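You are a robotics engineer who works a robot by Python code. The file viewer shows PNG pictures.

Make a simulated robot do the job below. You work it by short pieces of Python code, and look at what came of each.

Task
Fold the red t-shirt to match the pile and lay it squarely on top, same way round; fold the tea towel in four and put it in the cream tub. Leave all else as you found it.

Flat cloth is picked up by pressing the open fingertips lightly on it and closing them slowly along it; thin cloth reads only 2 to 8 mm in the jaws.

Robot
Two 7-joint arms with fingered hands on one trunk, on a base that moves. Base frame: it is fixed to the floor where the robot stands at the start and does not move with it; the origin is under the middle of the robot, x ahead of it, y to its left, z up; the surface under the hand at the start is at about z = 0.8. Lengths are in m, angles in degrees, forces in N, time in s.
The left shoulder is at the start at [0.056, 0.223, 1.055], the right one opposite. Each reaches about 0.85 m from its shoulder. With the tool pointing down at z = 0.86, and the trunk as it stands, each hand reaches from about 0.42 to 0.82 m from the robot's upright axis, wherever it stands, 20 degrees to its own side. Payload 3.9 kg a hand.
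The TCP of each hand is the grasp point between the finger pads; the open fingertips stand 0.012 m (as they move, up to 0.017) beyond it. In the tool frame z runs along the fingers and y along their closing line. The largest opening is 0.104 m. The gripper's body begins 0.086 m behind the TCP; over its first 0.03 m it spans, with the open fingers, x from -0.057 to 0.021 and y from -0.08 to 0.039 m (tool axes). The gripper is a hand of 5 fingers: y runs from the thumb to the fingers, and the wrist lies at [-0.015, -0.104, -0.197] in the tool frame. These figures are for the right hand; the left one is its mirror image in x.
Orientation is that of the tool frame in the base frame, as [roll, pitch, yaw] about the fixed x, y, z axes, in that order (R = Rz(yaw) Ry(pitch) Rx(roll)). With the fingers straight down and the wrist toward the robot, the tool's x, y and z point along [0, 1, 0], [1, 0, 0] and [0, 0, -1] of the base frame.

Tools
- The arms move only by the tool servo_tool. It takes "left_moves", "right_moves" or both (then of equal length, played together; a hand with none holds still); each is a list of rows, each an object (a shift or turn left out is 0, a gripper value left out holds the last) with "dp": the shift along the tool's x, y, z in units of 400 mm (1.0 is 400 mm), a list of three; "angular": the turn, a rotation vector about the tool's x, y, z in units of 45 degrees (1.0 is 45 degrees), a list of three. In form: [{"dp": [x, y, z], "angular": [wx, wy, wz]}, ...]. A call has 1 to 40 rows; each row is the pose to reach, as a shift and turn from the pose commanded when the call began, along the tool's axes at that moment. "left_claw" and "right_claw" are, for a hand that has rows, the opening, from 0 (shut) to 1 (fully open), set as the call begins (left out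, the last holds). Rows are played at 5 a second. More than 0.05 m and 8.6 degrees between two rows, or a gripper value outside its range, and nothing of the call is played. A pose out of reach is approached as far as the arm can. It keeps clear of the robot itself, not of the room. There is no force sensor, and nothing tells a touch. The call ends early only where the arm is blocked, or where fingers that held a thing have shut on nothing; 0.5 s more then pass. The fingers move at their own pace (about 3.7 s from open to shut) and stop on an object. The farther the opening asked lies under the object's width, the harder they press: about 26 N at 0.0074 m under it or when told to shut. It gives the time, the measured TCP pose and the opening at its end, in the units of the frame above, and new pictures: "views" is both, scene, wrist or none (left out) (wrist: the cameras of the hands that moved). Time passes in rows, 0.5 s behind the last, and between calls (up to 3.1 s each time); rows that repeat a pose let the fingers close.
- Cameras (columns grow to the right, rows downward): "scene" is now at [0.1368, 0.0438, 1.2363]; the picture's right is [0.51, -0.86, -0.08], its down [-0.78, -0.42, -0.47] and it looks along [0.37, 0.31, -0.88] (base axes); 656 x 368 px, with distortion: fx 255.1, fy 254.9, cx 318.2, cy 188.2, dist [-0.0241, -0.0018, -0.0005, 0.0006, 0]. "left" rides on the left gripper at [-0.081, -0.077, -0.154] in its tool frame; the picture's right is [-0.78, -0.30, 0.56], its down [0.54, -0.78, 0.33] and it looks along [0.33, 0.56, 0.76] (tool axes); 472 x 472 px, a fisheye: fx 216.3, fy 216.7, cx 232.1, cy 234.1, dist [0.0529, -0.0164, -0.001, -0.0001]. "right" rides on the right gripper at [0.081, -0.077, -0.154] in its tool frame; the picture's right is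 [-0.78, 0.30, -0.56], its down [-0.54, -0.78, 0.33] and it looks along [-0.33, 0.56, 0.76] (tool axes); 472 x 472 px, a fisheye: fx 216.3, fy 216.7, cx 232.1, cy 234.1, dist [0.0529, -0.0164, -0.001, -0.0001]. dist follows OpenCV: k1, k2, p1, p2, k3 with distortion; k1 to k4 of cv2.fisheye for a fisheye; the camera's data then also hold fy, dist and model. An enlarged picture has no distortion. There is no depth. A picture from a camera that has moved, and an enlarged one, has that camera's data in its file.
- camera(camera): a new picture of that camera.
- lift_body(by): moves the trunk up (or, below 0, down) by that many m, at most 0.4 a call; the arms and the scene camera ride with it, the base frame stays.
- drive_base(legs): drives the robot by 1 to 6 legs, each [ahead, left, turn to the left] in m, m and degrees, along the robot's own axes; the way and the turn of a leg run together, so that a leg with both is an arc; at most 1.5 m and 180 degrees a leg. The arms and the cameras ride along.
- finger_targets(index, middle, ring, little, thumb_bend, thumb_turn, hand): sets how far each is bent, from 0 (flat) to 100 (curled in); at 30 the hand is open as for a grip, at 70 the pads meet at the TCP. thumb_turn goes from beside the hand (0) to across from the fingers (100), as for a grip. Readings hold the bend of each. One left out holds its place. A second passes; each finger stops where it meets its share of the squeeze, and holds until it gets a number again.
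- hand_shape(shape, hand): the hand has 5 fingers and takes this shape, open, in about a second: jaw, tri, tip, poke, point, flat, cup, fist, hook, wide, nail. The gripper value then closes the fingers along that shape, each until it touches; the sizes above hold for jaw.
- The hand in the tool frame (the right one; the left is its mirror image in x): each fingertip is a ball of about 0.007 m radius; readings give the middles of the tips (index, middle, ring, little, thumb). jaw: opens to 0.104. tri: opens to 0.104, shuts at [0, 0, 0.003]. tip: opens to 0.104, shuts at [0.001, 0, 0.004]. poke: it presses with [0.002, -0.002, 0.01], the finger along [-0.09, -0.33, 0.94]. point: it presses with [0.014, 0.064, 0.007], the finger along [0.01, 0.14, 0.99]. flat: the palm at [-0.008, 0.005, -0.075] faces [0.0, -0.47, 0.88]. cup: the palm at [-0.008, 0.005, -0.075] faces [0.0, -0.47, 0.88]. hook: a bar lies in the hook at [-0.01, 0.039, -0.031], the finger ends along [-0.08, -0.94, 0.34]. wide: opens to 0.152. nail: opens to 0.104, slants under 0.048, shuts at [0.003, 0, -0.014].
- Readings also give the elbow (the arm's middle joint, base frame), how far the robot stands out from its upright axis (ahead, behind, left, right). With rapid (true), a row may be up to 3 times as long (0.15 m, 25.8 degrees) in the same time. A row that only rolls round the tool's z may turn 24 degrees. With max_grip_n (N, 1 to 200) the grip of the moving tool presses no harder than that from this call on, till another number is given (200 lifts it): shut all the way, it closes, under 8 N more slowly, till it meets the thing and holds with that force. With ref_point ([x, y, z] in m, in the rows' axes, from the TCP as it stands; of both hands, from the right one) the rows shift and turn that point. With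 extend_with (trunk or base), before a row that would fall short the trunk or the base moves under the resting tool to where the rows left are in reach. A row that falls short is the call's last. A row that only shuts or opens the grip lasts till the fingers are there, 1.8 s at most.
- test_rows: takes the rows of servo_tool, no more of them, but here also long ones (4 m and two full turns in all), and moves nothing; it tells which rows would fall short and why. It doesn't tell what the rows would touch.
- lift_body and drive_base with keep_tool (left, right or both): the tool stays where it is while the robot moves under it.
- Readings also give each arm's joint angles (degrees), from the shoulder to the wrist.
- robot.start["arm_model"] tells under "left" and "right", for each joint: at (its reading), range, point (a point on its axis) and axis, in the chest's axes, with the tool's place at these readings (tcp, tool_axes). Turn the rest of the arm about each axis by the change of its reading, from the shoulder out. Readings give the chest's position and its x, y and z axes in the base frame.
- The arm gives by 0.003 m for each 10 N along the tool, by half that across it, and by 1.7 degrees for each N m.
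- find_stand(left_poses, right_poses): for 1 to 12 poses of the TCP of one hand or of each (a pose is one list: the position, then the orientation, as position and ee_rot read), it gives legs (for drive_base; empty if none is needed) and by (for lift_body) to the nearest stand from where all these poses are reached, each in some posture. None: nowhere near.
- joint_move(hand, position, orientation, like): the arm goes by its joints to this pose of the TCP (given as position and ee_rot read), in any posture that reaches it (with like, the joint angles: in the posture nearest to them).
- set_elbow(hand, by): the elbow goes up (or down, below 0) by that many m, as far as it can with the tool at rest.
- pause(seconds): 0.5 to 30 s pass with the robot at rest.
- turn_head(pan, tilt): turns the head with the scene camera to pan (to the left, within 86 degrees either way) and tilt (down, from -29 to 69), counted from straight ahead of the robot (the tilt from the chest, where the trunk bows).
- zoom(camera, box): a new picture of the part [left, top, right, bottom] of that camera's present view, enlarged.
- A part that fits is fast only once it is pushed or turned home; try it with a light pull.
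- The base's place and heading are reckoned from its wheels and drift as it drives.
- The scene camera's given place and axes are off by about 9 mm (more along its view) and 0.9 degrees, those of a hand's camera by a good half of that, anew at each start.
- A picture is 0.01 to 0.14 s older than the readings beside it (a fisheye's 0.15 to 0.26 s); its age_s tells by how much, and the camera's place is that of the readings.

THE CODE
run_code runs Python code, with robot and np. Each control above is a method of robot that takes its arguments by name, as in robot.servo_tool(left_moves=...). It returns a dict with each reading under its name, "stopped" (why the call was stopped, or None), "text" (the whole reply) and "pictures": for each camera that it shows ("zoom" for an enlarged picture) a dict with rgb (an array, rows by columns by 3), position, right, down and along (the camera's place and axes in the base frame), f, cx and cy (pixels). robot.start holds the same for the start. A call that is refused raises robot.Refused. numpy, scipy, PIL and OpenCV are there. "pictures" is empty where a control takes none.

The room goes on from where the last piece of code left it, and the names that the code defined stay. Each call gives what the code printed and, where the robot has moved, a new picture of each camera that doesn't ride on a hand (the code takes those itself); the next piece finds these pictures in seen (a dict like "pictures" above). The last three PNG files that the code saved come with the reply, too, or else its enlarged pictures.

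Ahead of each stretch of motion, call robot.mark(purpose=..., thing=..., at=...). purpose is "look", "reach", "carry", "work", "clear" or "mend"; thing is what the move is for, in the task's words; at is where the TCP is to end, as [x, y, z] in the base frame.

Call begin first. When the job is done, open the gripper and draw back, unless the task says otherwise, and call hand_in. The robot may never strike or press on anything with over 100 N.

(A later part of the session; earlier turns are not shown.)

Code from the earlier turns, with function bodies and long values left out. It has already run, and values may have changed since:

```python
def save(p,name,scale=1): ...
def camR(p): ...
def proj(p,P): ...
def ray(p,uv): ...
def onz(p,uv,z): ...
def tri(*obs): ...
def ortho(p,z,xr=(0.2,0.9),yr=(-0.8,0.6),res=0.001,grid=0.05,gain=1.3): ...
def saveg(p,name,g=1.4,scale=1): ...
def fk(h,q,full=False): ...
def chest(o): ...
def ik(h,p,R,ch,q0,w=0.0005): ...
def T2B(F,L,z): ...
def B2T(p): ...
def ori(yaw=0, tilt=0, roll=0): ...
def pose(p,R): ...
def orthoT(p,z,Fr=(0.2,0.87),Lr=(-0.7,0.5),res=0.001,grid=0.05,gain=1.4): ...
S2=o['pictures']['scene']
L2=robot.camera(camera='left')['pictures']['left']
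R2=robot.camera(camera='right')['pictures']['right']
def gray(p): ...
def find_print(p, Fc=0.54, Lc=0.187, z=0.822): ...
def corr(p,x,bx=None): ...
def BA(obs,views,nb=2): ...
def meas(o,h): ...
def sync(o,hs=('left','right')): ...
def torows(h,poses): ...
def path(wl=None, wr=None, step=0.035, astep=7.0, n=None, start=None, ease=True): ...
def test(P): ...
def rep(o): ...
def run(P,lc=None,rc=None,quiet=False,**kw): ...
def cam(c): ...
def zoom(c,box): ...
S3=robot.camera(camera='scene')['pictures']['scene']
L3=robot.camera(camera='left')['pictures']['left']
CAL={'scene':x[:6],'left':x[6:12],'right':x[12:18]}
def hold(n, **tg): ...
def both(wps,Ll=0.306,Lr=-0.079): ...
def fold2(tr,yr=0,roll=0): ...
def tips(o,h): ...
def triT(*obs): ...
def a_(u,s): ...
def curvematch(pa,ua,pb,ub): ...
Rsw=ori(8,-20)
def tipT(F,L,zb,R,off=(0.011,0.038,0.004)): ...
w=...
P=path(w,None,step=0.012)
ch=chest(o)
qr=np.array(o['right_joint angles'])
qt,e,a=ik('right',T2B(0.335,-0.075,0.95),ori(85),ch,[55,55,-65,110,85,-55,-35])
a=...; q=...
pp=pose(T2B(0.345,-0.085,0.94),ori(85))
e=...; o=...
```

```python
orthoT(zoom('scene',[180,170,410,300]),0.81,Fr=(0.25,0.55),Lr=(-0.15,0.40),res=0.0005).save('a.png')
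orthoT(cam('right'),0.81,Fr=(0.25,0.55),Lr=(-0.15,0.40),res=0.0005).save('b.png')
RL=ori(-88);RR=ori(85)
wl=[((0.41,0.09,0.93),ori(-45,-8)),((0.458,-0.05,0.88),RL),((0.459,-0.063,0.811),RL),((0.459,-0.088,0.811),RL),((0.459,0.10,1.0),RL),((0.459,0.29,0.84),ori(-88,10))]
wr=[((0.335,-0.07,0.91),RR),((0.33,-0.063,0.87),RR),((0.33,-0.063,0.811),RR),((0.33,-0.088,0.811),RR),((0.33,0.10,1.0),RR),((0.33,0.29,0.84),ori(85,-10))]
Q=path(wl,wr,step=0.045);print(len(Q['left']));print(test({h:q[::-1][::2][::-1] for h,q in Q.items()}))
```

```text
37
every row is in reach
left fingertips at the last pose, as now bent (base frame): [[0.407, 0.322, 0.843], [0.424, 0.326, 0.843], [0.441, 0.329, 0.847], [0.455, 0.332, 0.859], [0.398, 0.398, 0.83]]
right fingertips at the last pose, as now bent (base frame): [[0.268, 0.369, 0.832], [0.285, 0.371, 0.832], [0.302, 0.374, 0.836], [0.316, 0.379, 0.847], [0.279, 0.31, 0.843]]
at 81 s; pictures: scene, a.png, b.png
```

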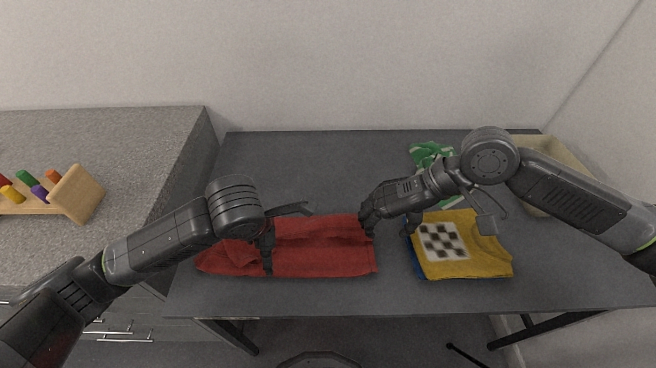

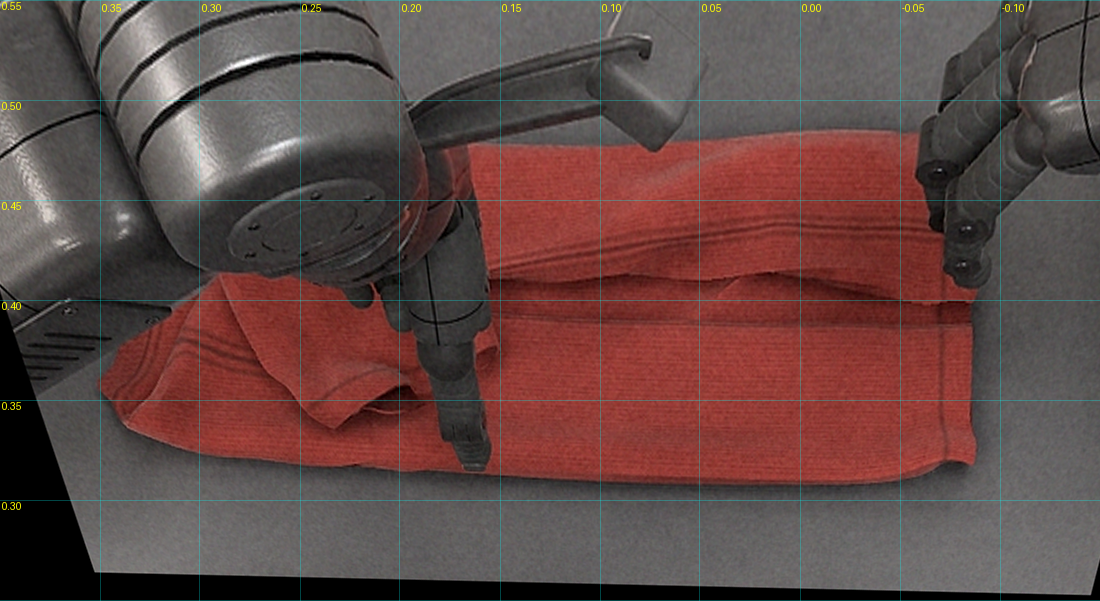

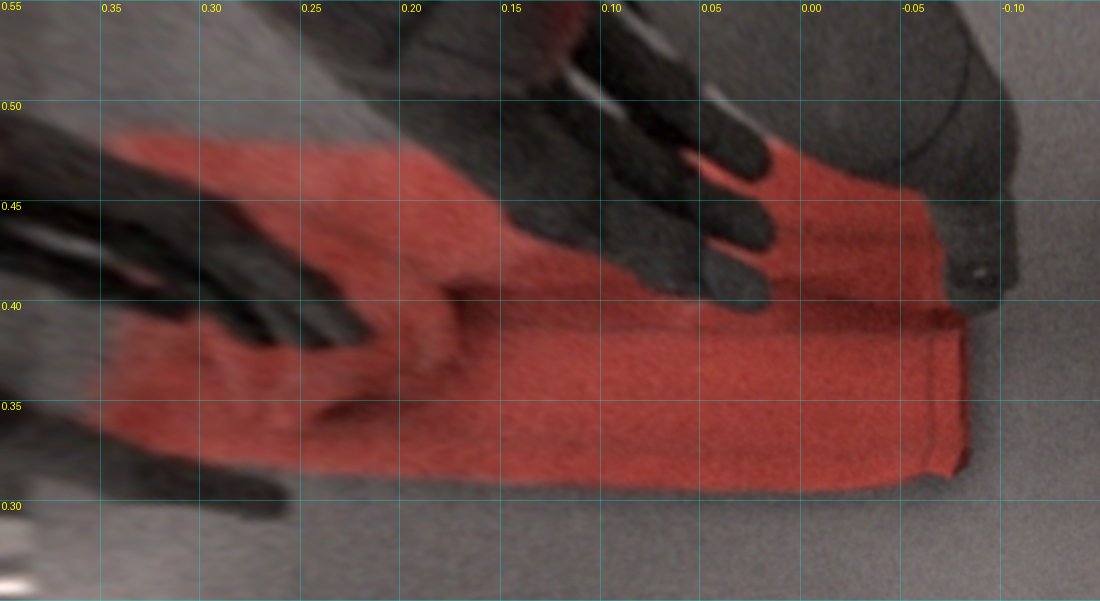

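```python
wl=[((0.40,0.10,0.92),ori(-45,-8)),((0.453,-0.04,0.88),RL),((0.454,-0.061,0.84),RL),((0.454,-0.061,0.8105),RL)]
wr=[((0.338,-0.08,0.92),RR),((0.332,-0.07,0.88),RR),((0.332,-0.061,0.84),RR),((0.332,-0.061,0.8105),RR)]
P=path(wl,wr,step=0.022);print(len(P['left']),test(P).split('\n')[0])
o=run(P,lc=0.49,rc=0.49);print(tips(o,'left'),tips(o,'right'))
saveg(zoom('left',[150,160,350,360]),'a.png',1.7,1.6);saveg(zoom('right',[120,160,320,360]),'b.png',1.7,1.6)
saveg(zoom('scene',[180,150,450,300]),'c.png',1.4,2)
```

```text
23 every row is in reach
left T [ 0.4537 -0.0624  0.814 ] err mm [-0.3 -1.4  3.5] ang 0.4 w 0.0518 q [57.0, 4.0, -67.8, 66.8, 72.8, -61.2, -38.3] elbow [0.28 0.28 1.01]
right T [ 0.3321 -0.0597  0.8143] err mm [0.1 1.3 3.8] ang 0.6 w 0.0497 q [44.5, 51.0, -67.2, 113.5, 78.1, -54.2, -34.5] elbow [ 0.16 -0.41  1.04]
t 86.2 stopped None
left gap index 0.0660 middle 0.0662 z [ 0.0047  0.0036 -0.0001  0.002 ] right gap index 0.0651 middle 0.0655 z [ 0.0037  0.0031 -0.0002  0.0041]
at 86 s; pictures: scene, a.png, b.png, c.png
```

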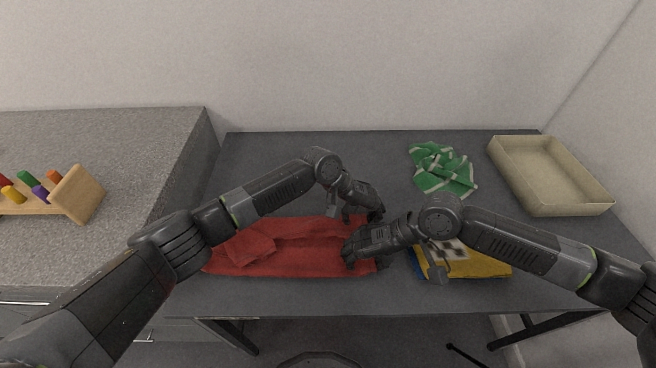

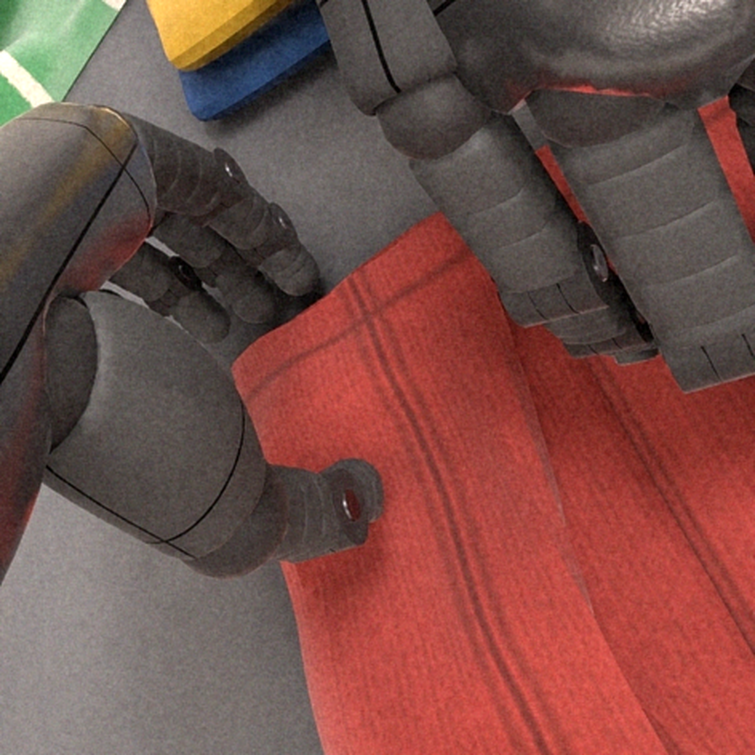

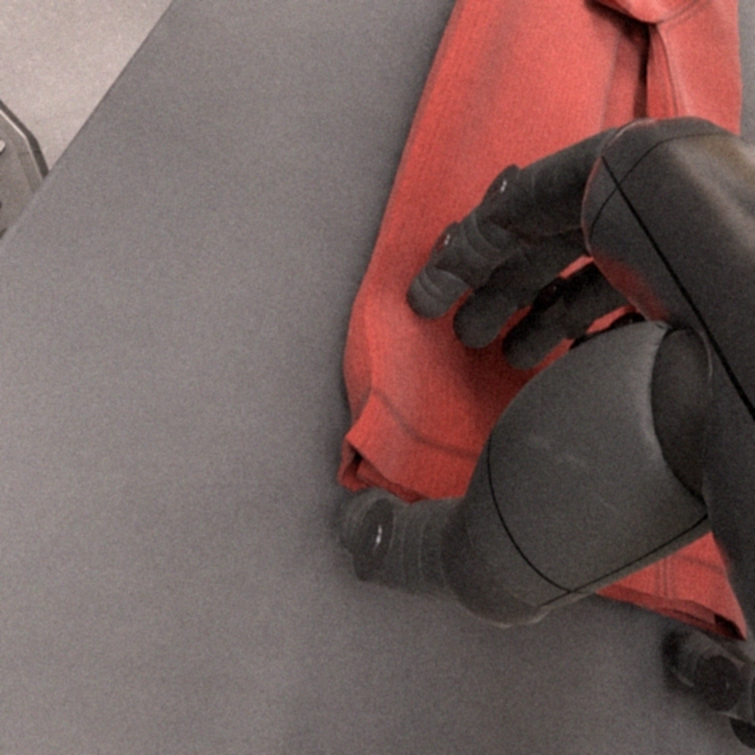

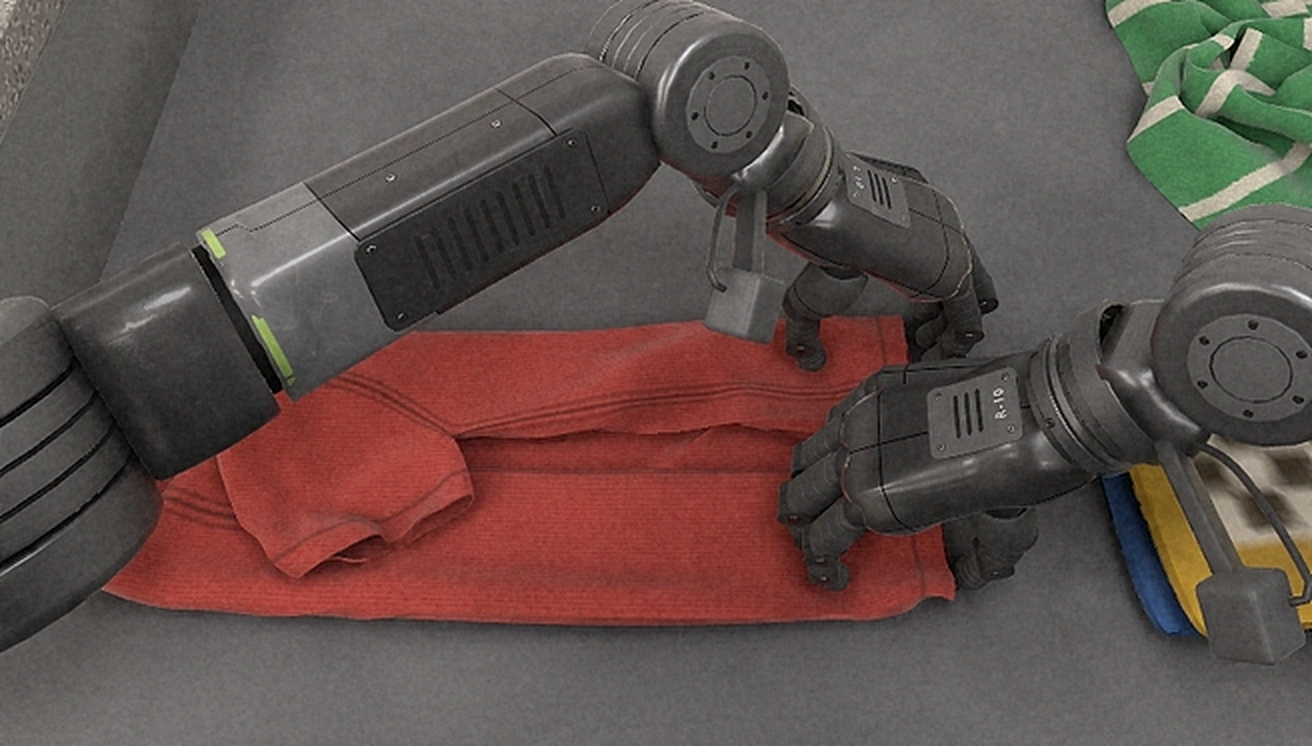

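```python
P={'left':[(T2B(0.454,-0.061-0.0026*min(i,9),0.811),RL) for i in range(1,12)],
   'right':[(T2B(0.332,-0.061-0.0026*min(i,9),0.811),RR) for i in range(1,12)]}
o=run(P,lc=0,rc=0);print(tips(o,'left'),tips(o,'right'))
saveg(zoom('left',[150,160,350,360]),'a.png',1.7,1.6);saveg(zoom('right',[120,160,320,360]),'b.png',1.7,1.6)
saveg(zoom('scene',[180,150,450,300]),'c.png',1.4,2)
```

```text
left T [ 0.4544 -0.0853  0.8153] err mm [ 0.4 -0.9  4.3] ang 0.4 w 0.0 q [57.7, 0.2, -68.0, 63.1, 72.0, -60.6, -38.2] elbow [0.28 0.26 1.02]
right T [ 0.3321 -0.0826  0.8149] err mm [0.1 1.8 3.9] ang 0.6 w 0.0007 q [43.8, 54.5, -66.2, 113.5, 81.4, -53.7, -38.5] elbow [ 0.15 -0.42  1.05]
t 89.0 stopped None
left gap index 0.0167 middle 0.0179 z [0.0038 0.0046 0.0001 0.0045] right gap index 0.0193 middle 0.0183 z [0.0044 0.0049 0.0013 0.0039]
at 89 s; pictures: scene, a.png, b.png, c.png
```

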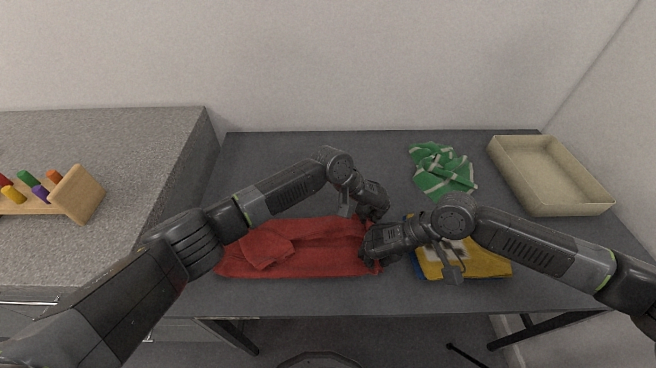

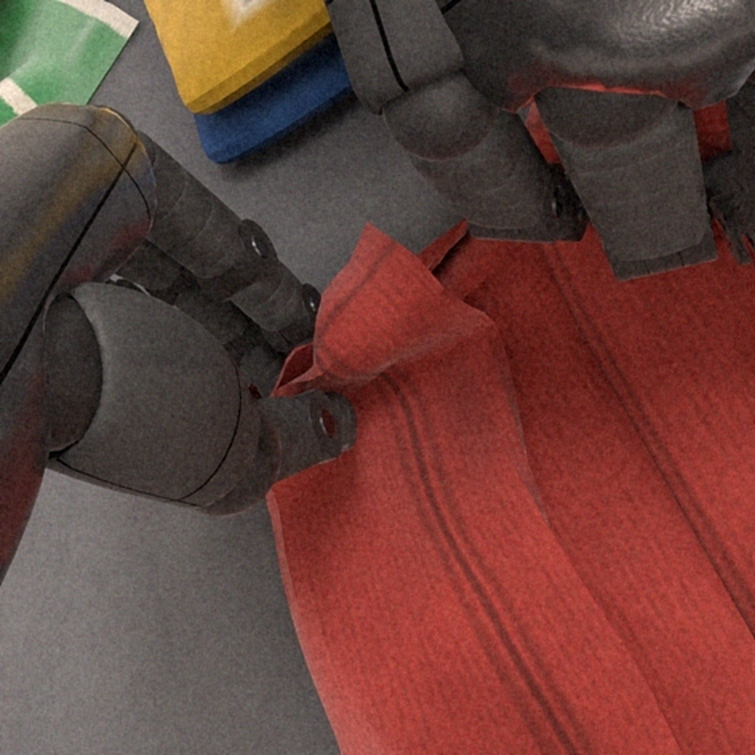

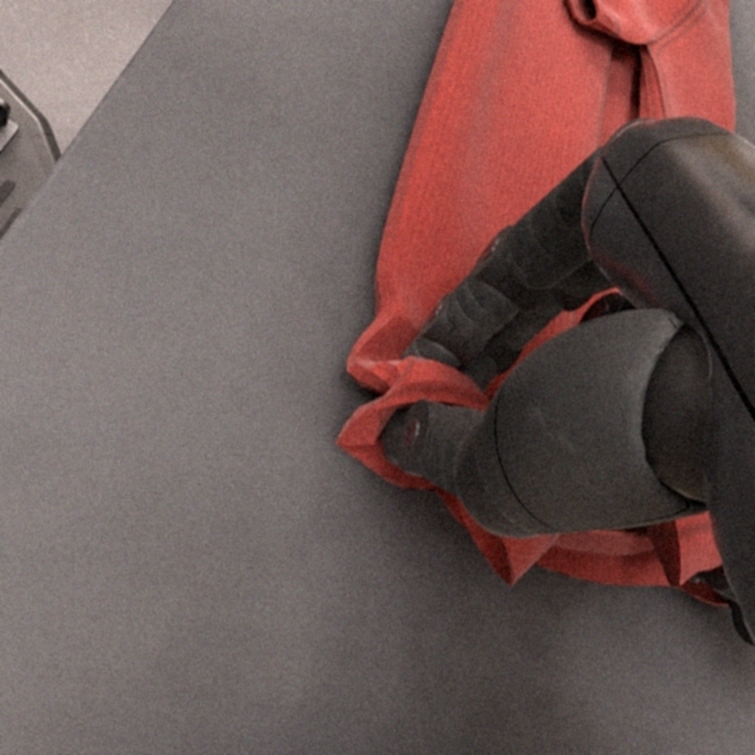

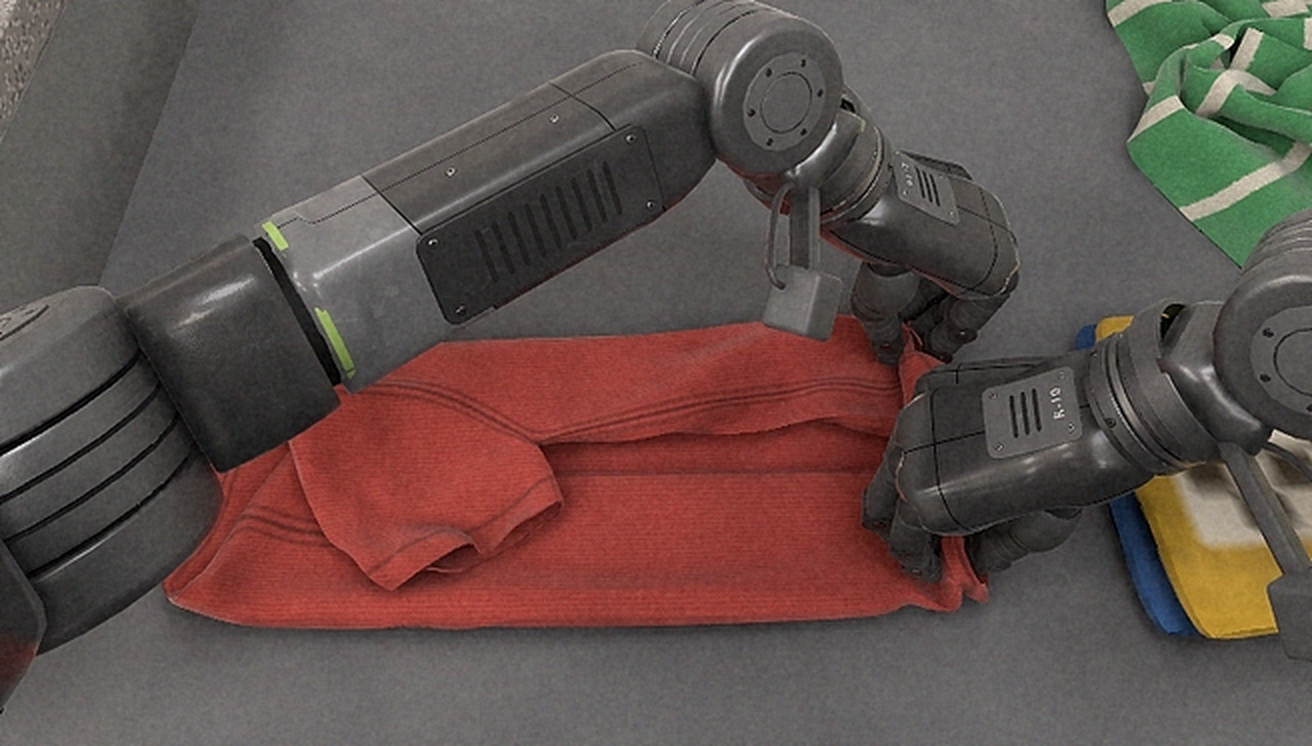

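```python
def two(wps,Fl=0.454,Fr=0.332,yl=-88,yr=85):
    return [((Fl,L,z),ori(yl,t)) for L,z,t in wps],[((Fr,L,z),ori(yr,-t)) for L,z,t in wps]
robot.mark(purpose="work",thing="red t-shirt: fold hem up to the collar",at=list(T2B(0.332,0.29,0.84)))
P=path(*two([(-0.068,0.86,0),(0.005,0.945,4),(0.105,0.987,8)],Fl=0.456,Fr=0.331),step=0.022);print(len(P['left']),test(P).split('\n')[0])
o=run(P);print(tips(o,'left'),tips(o,'right'))
saveg(cam('left'),'a.png',1.5,1.6);saveg(cam('right'),'b.png',1.5,1.6)
saveg(zoom('scene',[170,130,440,300]),'c.png',1.4,2)
```

```text
16 every row is in reach
left T [0.456  0.1037 0.987 ] err mm [-0.  -1.3 -0. ] ang 0.2 w 0.0 q [61.9, 30.8, -50.5, 93.2, 91.5, -76.6, -37.4] elbow [0.26 0.43 1.06]
right T [0.3303 0.1054 0.9869] err mm [-0.7  0.4 -0.1] ang 0.3 w 0.0 q [72.3, 19.1, -68.5, 112.2, 76.7, -80.9, 2.3] elbow [ 0.3  -0.26  1.1 ]
t 93.9 stopped None
left gap index 0.0147 middle 0.0158 z [0.0038 0.0057 0.0001 0.004 ] right gap index 0.0175 middle 0.0173 z [0.0041 0.0049 0.0006 0.0037]
at 94 s; pictures: scene, a.png, b.png, c.png
```

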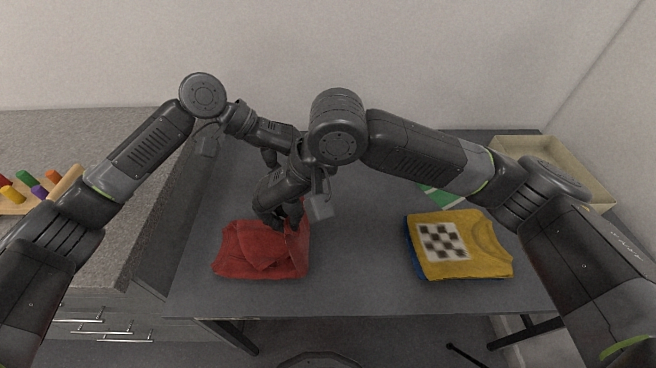

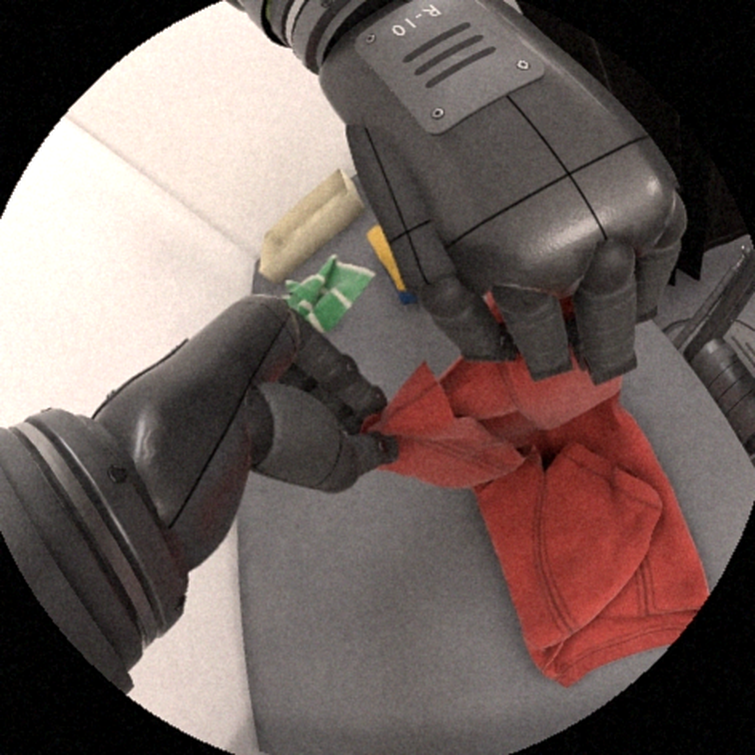

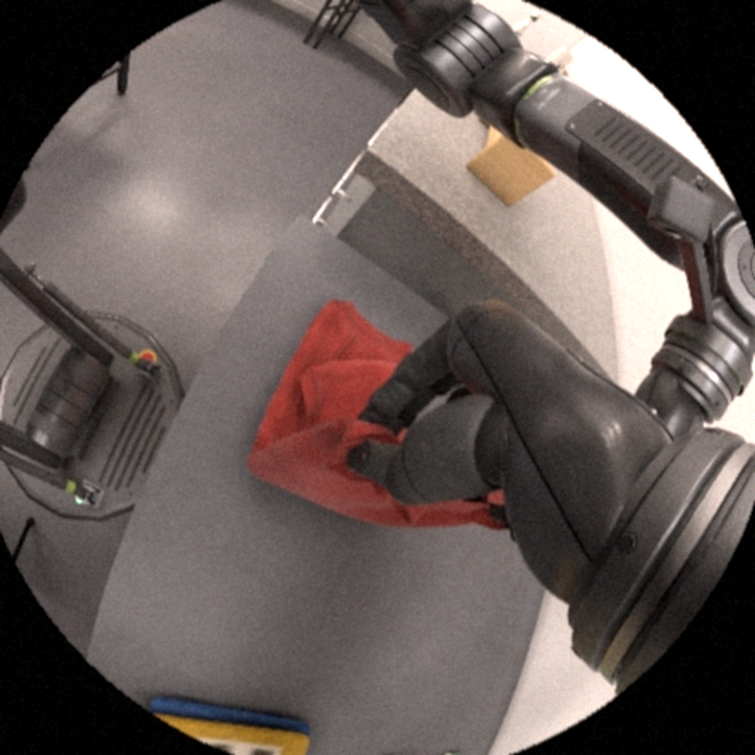

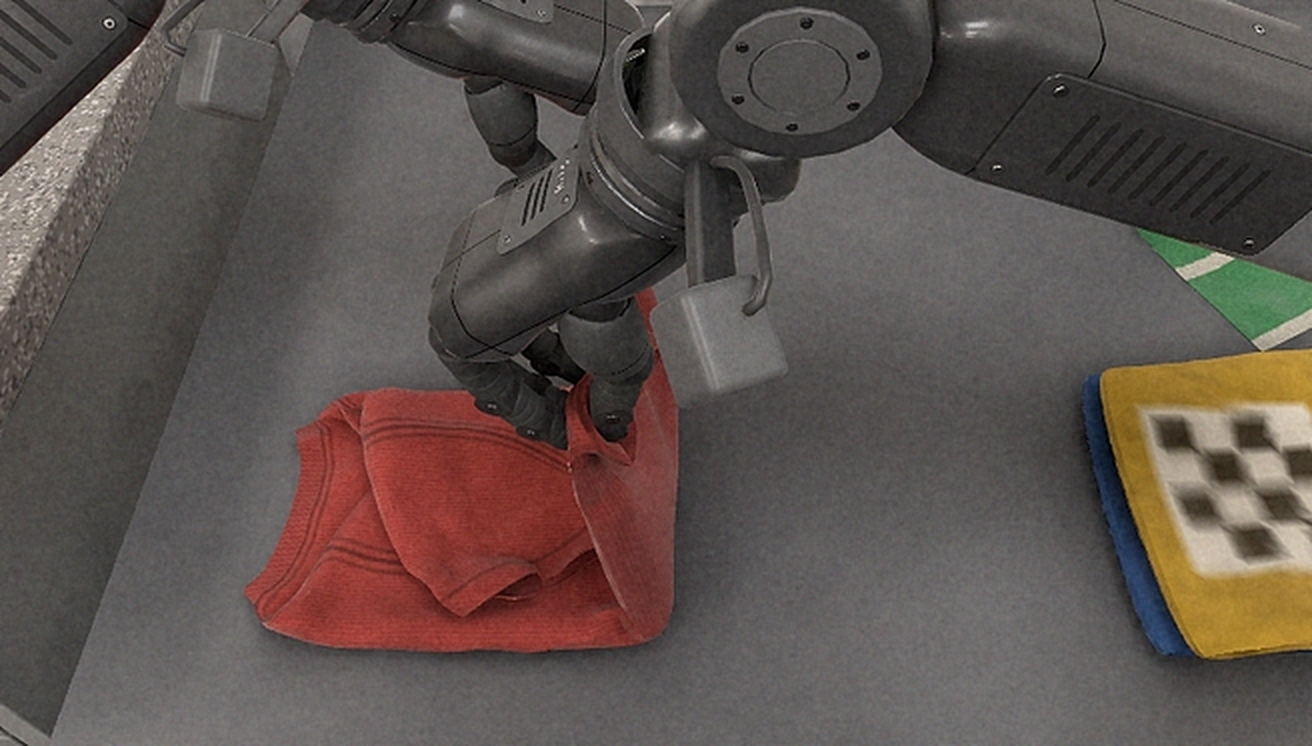

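```python
P=path(*two([(0.19,0.955,12),(0.25,0.89,15),(0.275,0.845,15)],Fl=0.457,Fr=0.334),step=0.02);print(len(P['left']),test(P).split('\n')[0])
o=run(P);print(tips(o,'left'),tips(o,'right'))
saveg(cam('left'),'a.png',1.5,1.6);saveg(cam('right'),'b.png',1.5,1.6)
orthoT(cam('right'),0.815,Fr=(0.25,0.55),Lr=(0.0,0.40),res=0.0005).save('c.png')
```

```text
15 every row is in reach
left T [0.4572 0.2741 0.8447] err mm [ 0.2 -0.9 -0.3] ang 0.3 w 0.0 q [41.6, 44.5, -41.0, 76.9, 106.1, -75.3, -77.3] elbow [0.17 0.5  1.02]
right T [0.3333 0.2761 0.8458] err mm [-0.7  1.1  0.8] ang 0.5 w 0.0 q [70.3, -12.3, -89.8, 72.5, 69.0, -65.8, 0.0] elbow [ 0.3  -0.08  1.08]
t 97.5 stopped None
left gap index 0.0150 middle 0.0161 z [0.0038 0.0057 0.0001 0.0025] right gap index 0.0175 middle 0.0173 z [0.0041 0.0049 0.0006 0.0037]
at 98 s; pictures: scene, a.png, b.png, c.png
```

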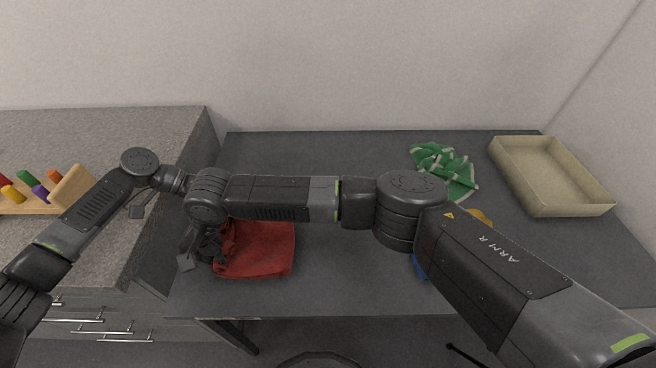

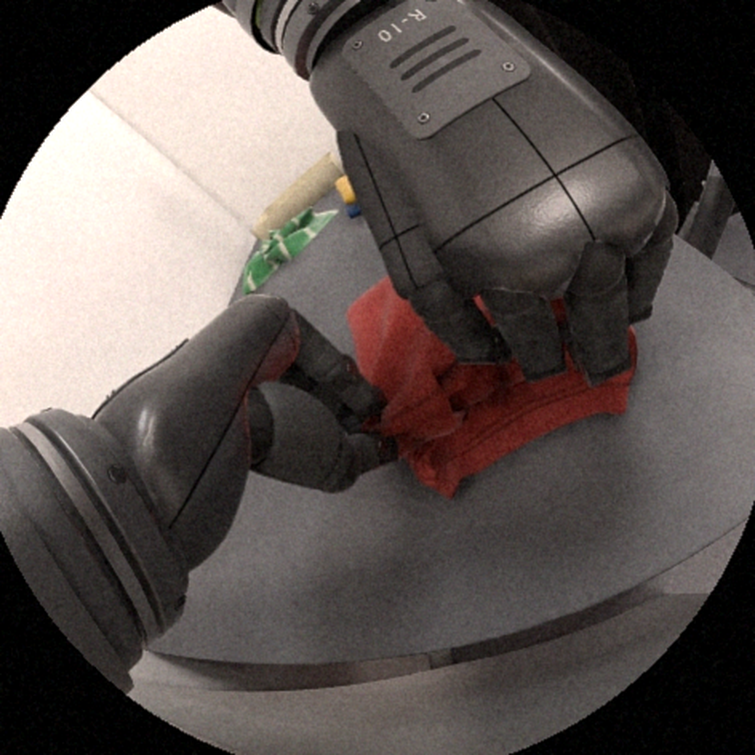

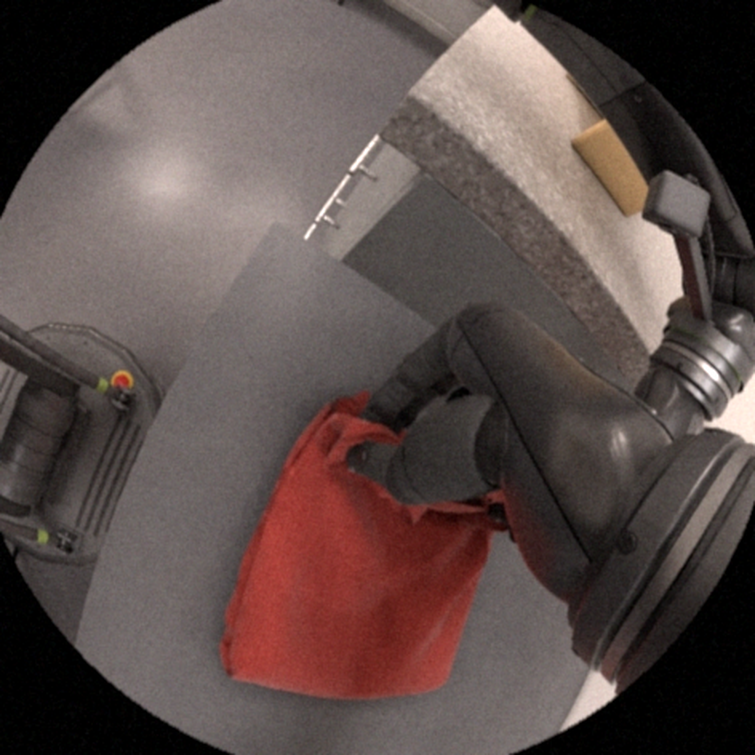

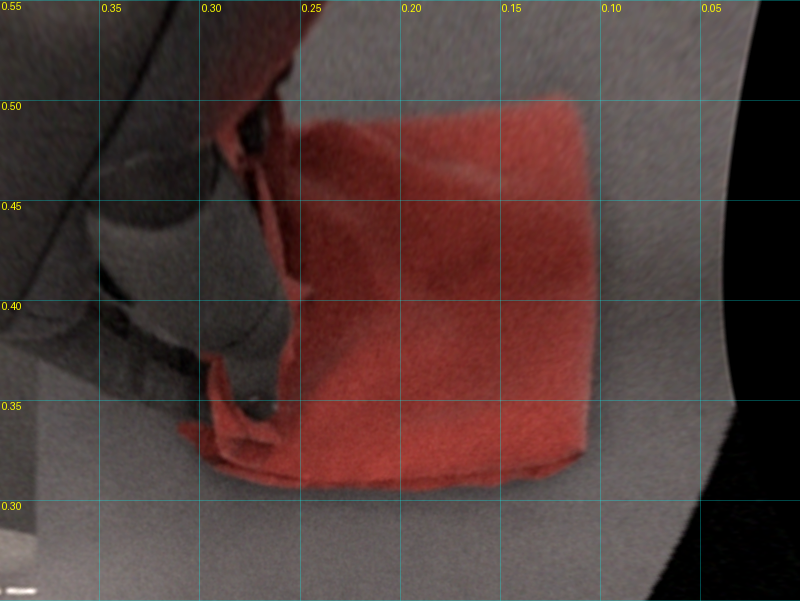

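```python
robot.mark(purpose="clear",thing="red t-shirt",at=list(T2B(0.334,0.31,0.88)))
P=path(*two([(0.274,0.845,5)],Fl=0.457,Fr=0.334),n=7,ease=False)
o=run(P,lc=0.45,rc=0.45)
saveg(zoom('left',[150,160,410,360]),'a.png',1.9,2);saveg(zoom('right',[110,180,370,450]),'b.png',1.7,2)
saveg(zoom('scene',[170,190,320,295]),'c.png',1.6,2)
```

```text
left T [0.4577 0.273  0.8446] err mm [ 0.7 -1.  -0.4] ang 0.2 w 0.0461 q [45.4, 44.7, -45.5, 81.7, 97.0, -75.3, -68.6] elbow [0.18 0.5  1.03]
right T [0.3329 0.2745 0.8452] err mm [-1.1  0.5  0.2] ang 0.2 w 0.0479 q [67.2, -5.6, -88.5, 80.8, 64.7, -57.8, 1.0] elbow [ 0.3  -0.12  1.06]
t 99.6 stopped None
at 100 s; pictures: scene, a.png, b.png, c.png
```

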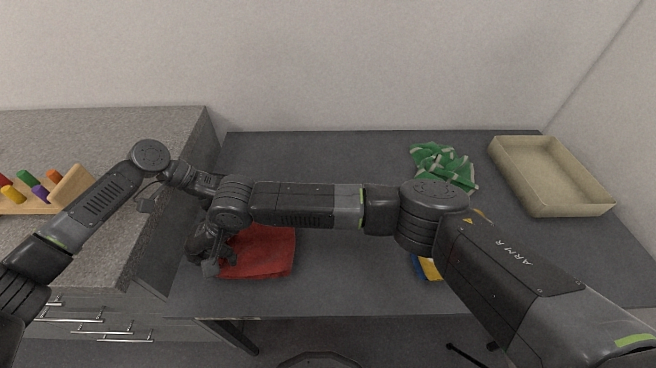

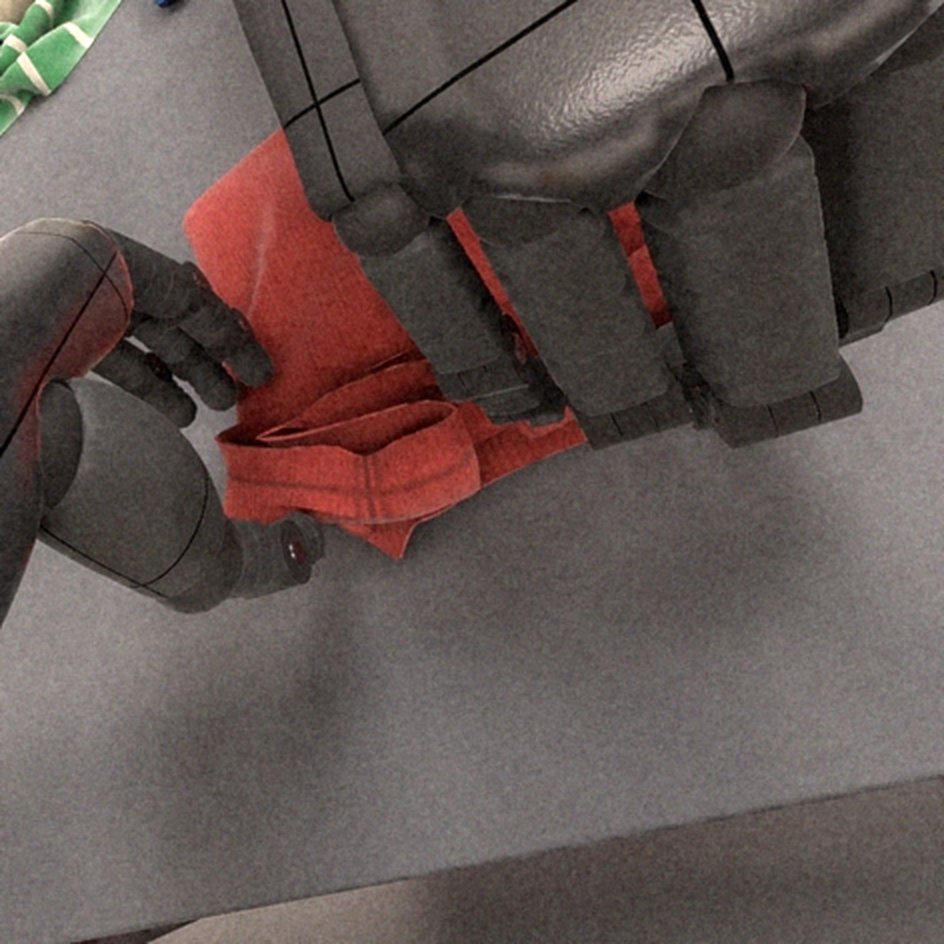

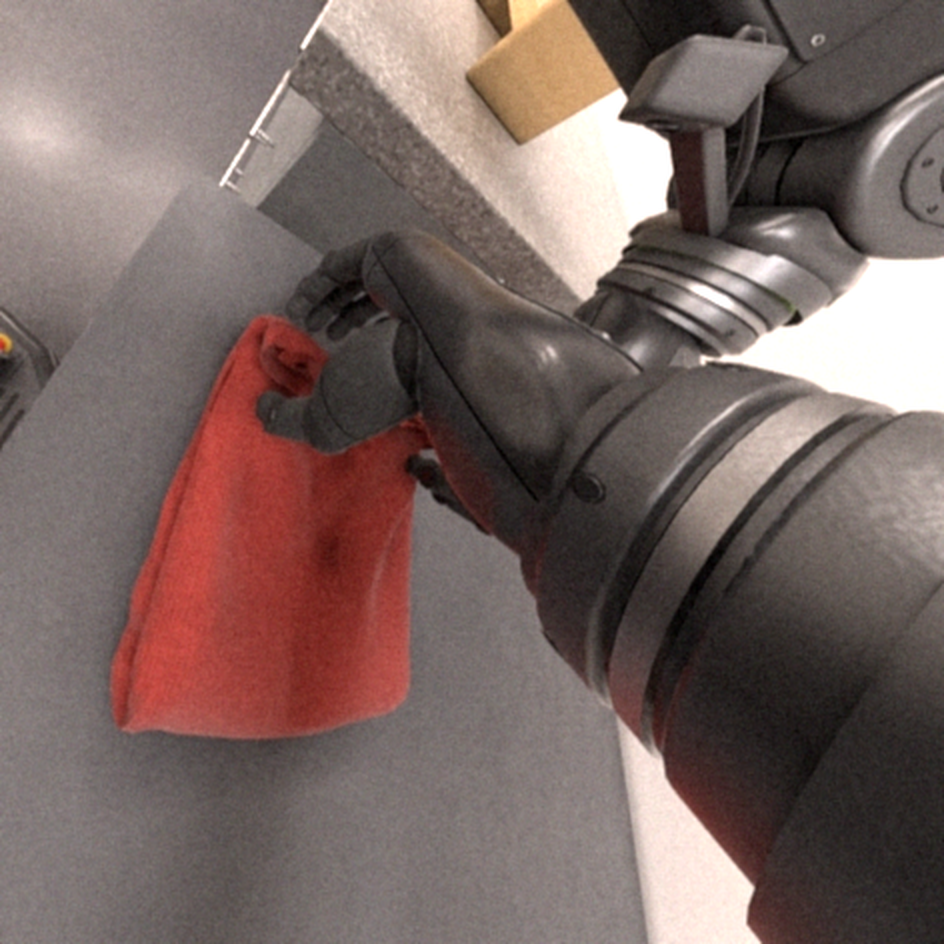

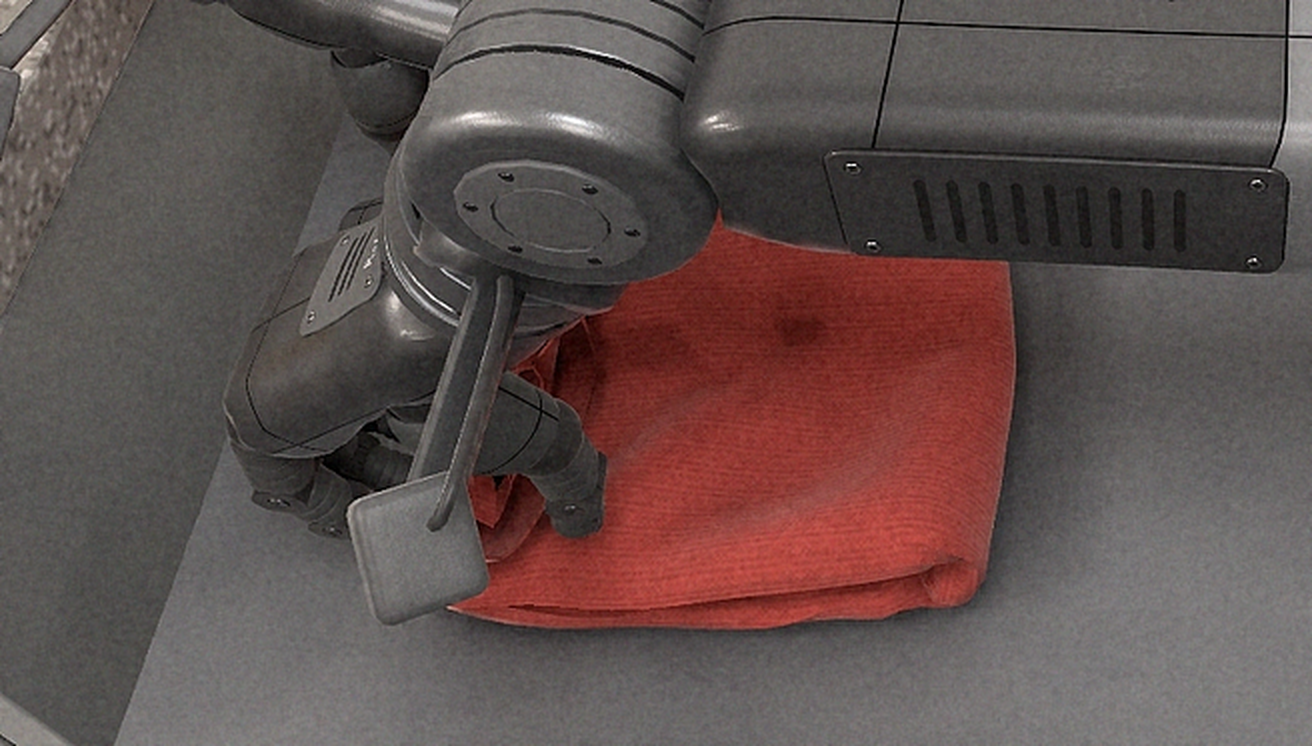

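```python
P=path(*two([(0.285,0.840,-8),(0.315,0.839,-10),(0.335,0.838,-10),(0.335,0.87,-8),(0.27,0.93,-3),(0.15,0.92,0)],Fl=0.457,Fr=0.336),step=0.02);print(len(P['left']),test(P).split('\n')[0])
o=run(P)
saveg(cam('left'),'a.png',1.6,2);saveg(cam('right'),'b.png',1.5,2)
saveg(zoom('scene',[170,190,320,295]),'c.png',1.6,2)
```

```text
21 every row is in reach
left T [0.4573 0.1489 0.9199] err mm [ 0.3 -1.1 -0.1] ang 0.3 w 0.0461 q [57.6, 33.6, -52.8, 91.1, 86.9, -78.0, -42.9] elbow [0.25 0.45 1.05]
right T [0.3349 0.1505 0.9202] err mm [-1.1  0.5  0.2] ang 0.3 w 0.0479 q [73.9, 19.2, -84.8, 108.0, 72.4, -57.3, 2.4] elbow [ 0.31 -0.26  1.1 ]
t 104.4 stopped None
at 104 s; pictures: scene, a.png, b.png, c.png
```

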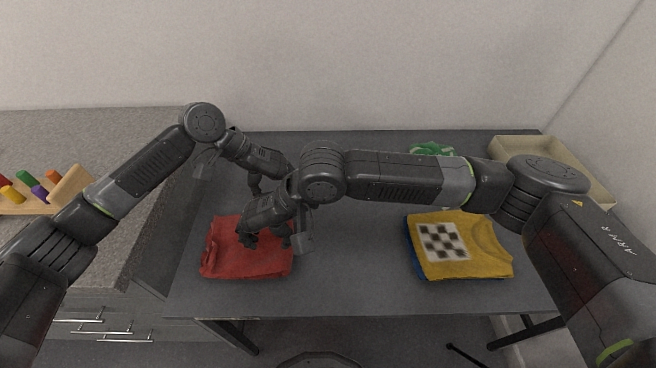

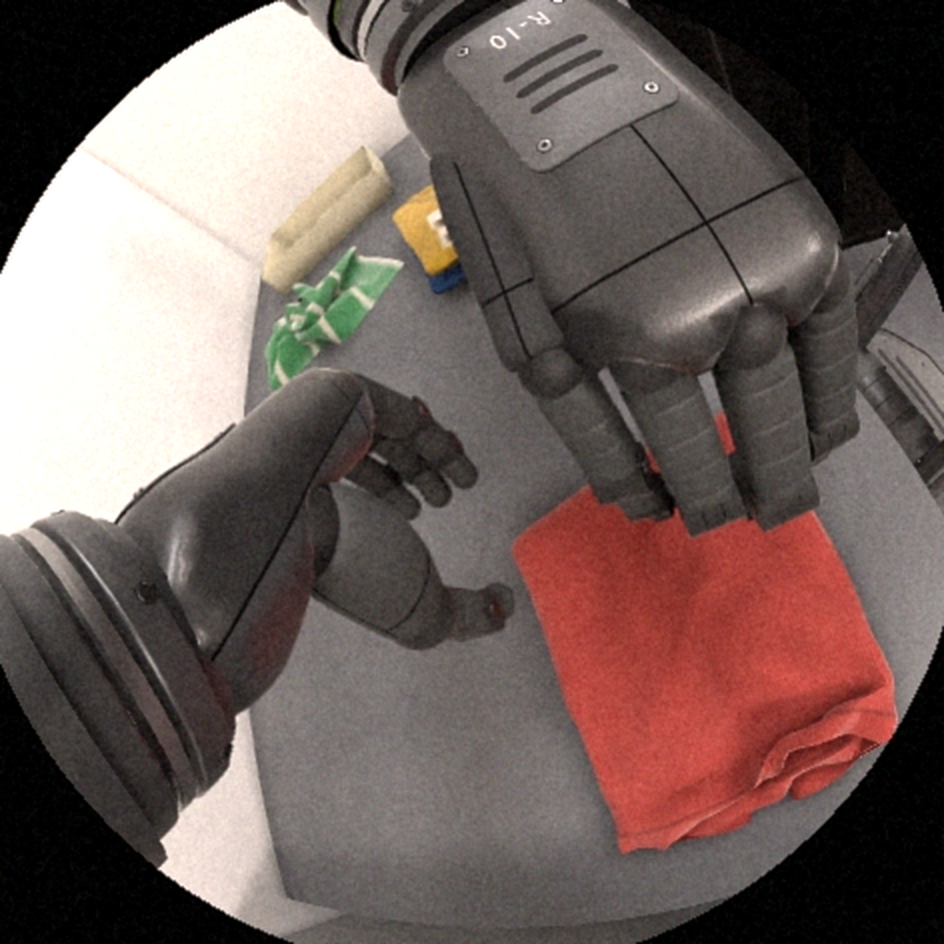

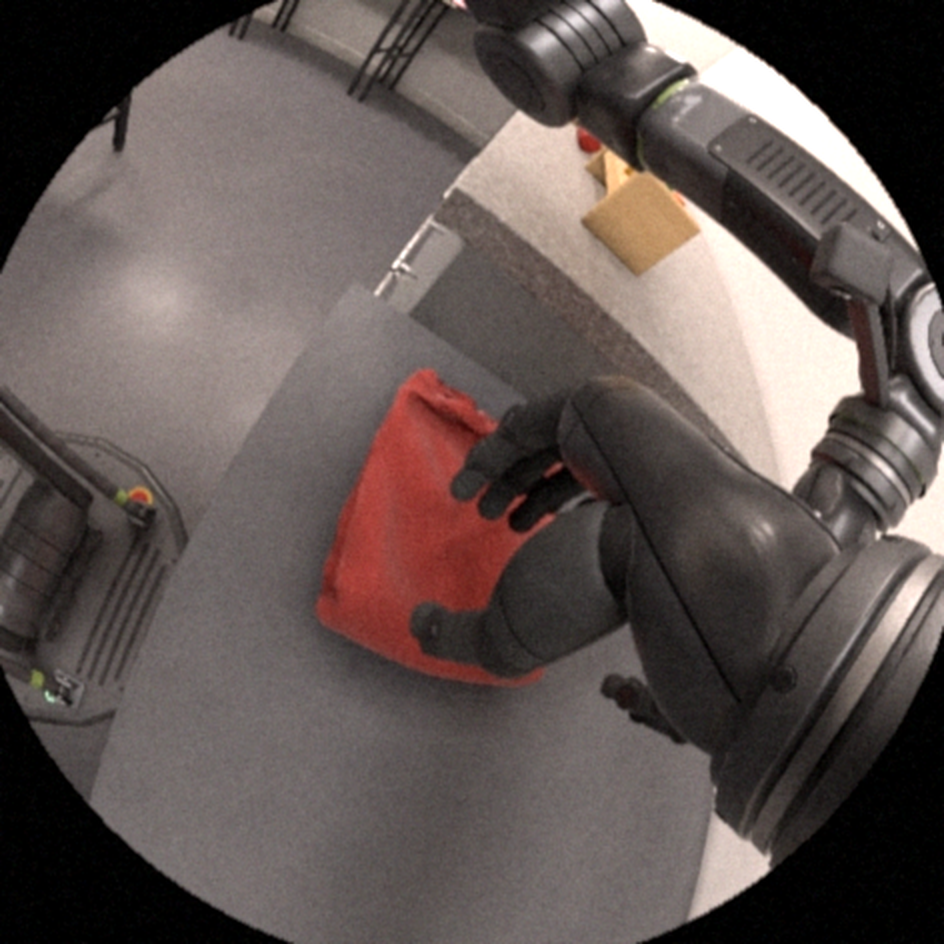

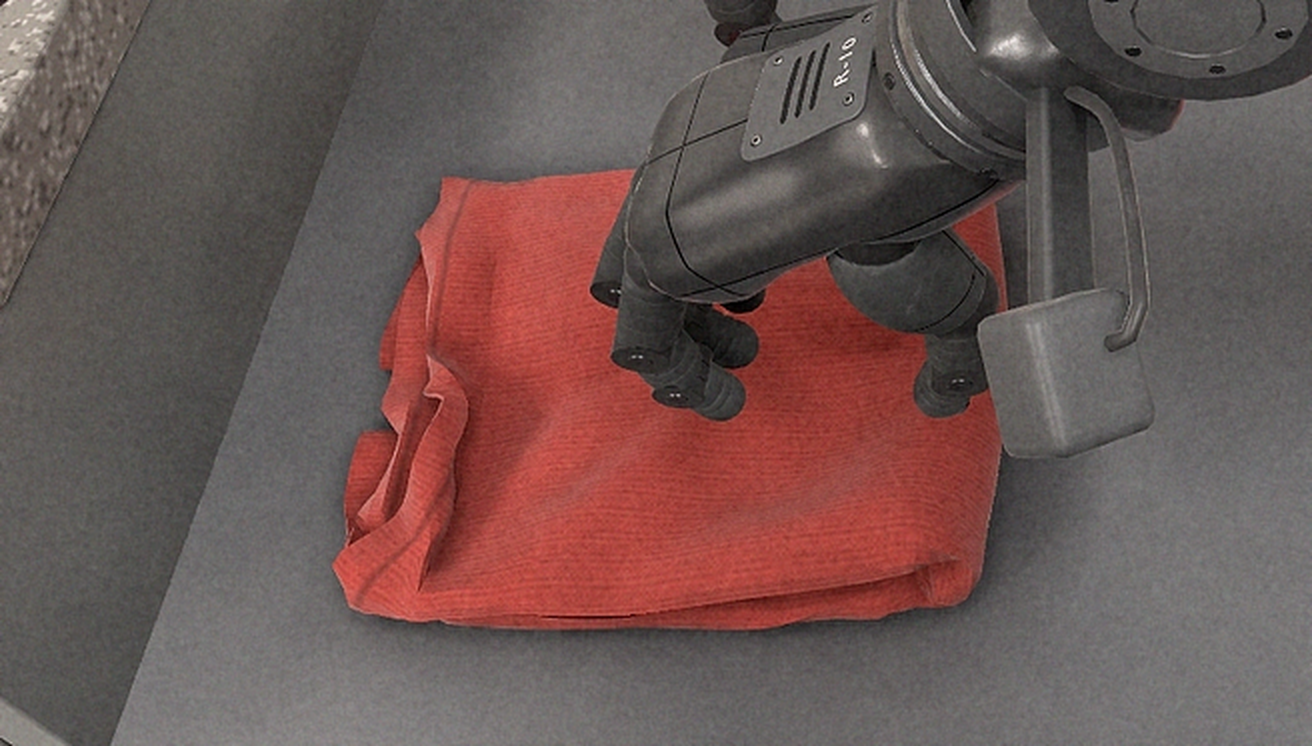

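```python
orthoT(zoom('scene',[170,190,320,295]),0.815,Fr=(0.25,0.55),Lr=(0.0,0.40),res=0.0005).save('a.png')
orthoT(cam('left'),0.815,Fr=(0.25,0.55),Lr=(0.0,0.40),res=0.0005).save('b.png')
orthoT(zoom('scene',[390,190,530,295]),0.834,Fr=(0.25,0.55),Lr=(-0.48,-0.1),res=0.0005).save('c.png')
P=path(*two([(0.13,0.811,0),(0.13,0.9,0),(0.12,1.08,0),(-0.1,1.08,0),(-0.3,1.08,0),(-0.4,1.07,0)],Fl=0.457,Fr=0.336),step=0.044);print(len(P['left']),test(P).split('\n')[0:2])
```

```text
27 ['left hand would fall short: row 22, 23, 24, 25, 26, 27 (row 22: joint 2 at its end (1 is at the shoulder); short by 0.037 m and 0.0 degrees; no clear posture reaches the last pose from here; it does with the base 0.0 m ahead and -0.3 to the left; with extend_with the robot looks for a place from which the rows are in reach)', 'left fingertips at the last pose, as now bent (base frame): [[0.517, -0.352, 1.067], [0.533, -0.347, 1.067], [0.549, -0.345, 1.071], [0.565, -0.344, 1.083], [0.511, -0.29, 1.068]]']
at 104 s; pictures: scene, a.png, b.png, c.png
```

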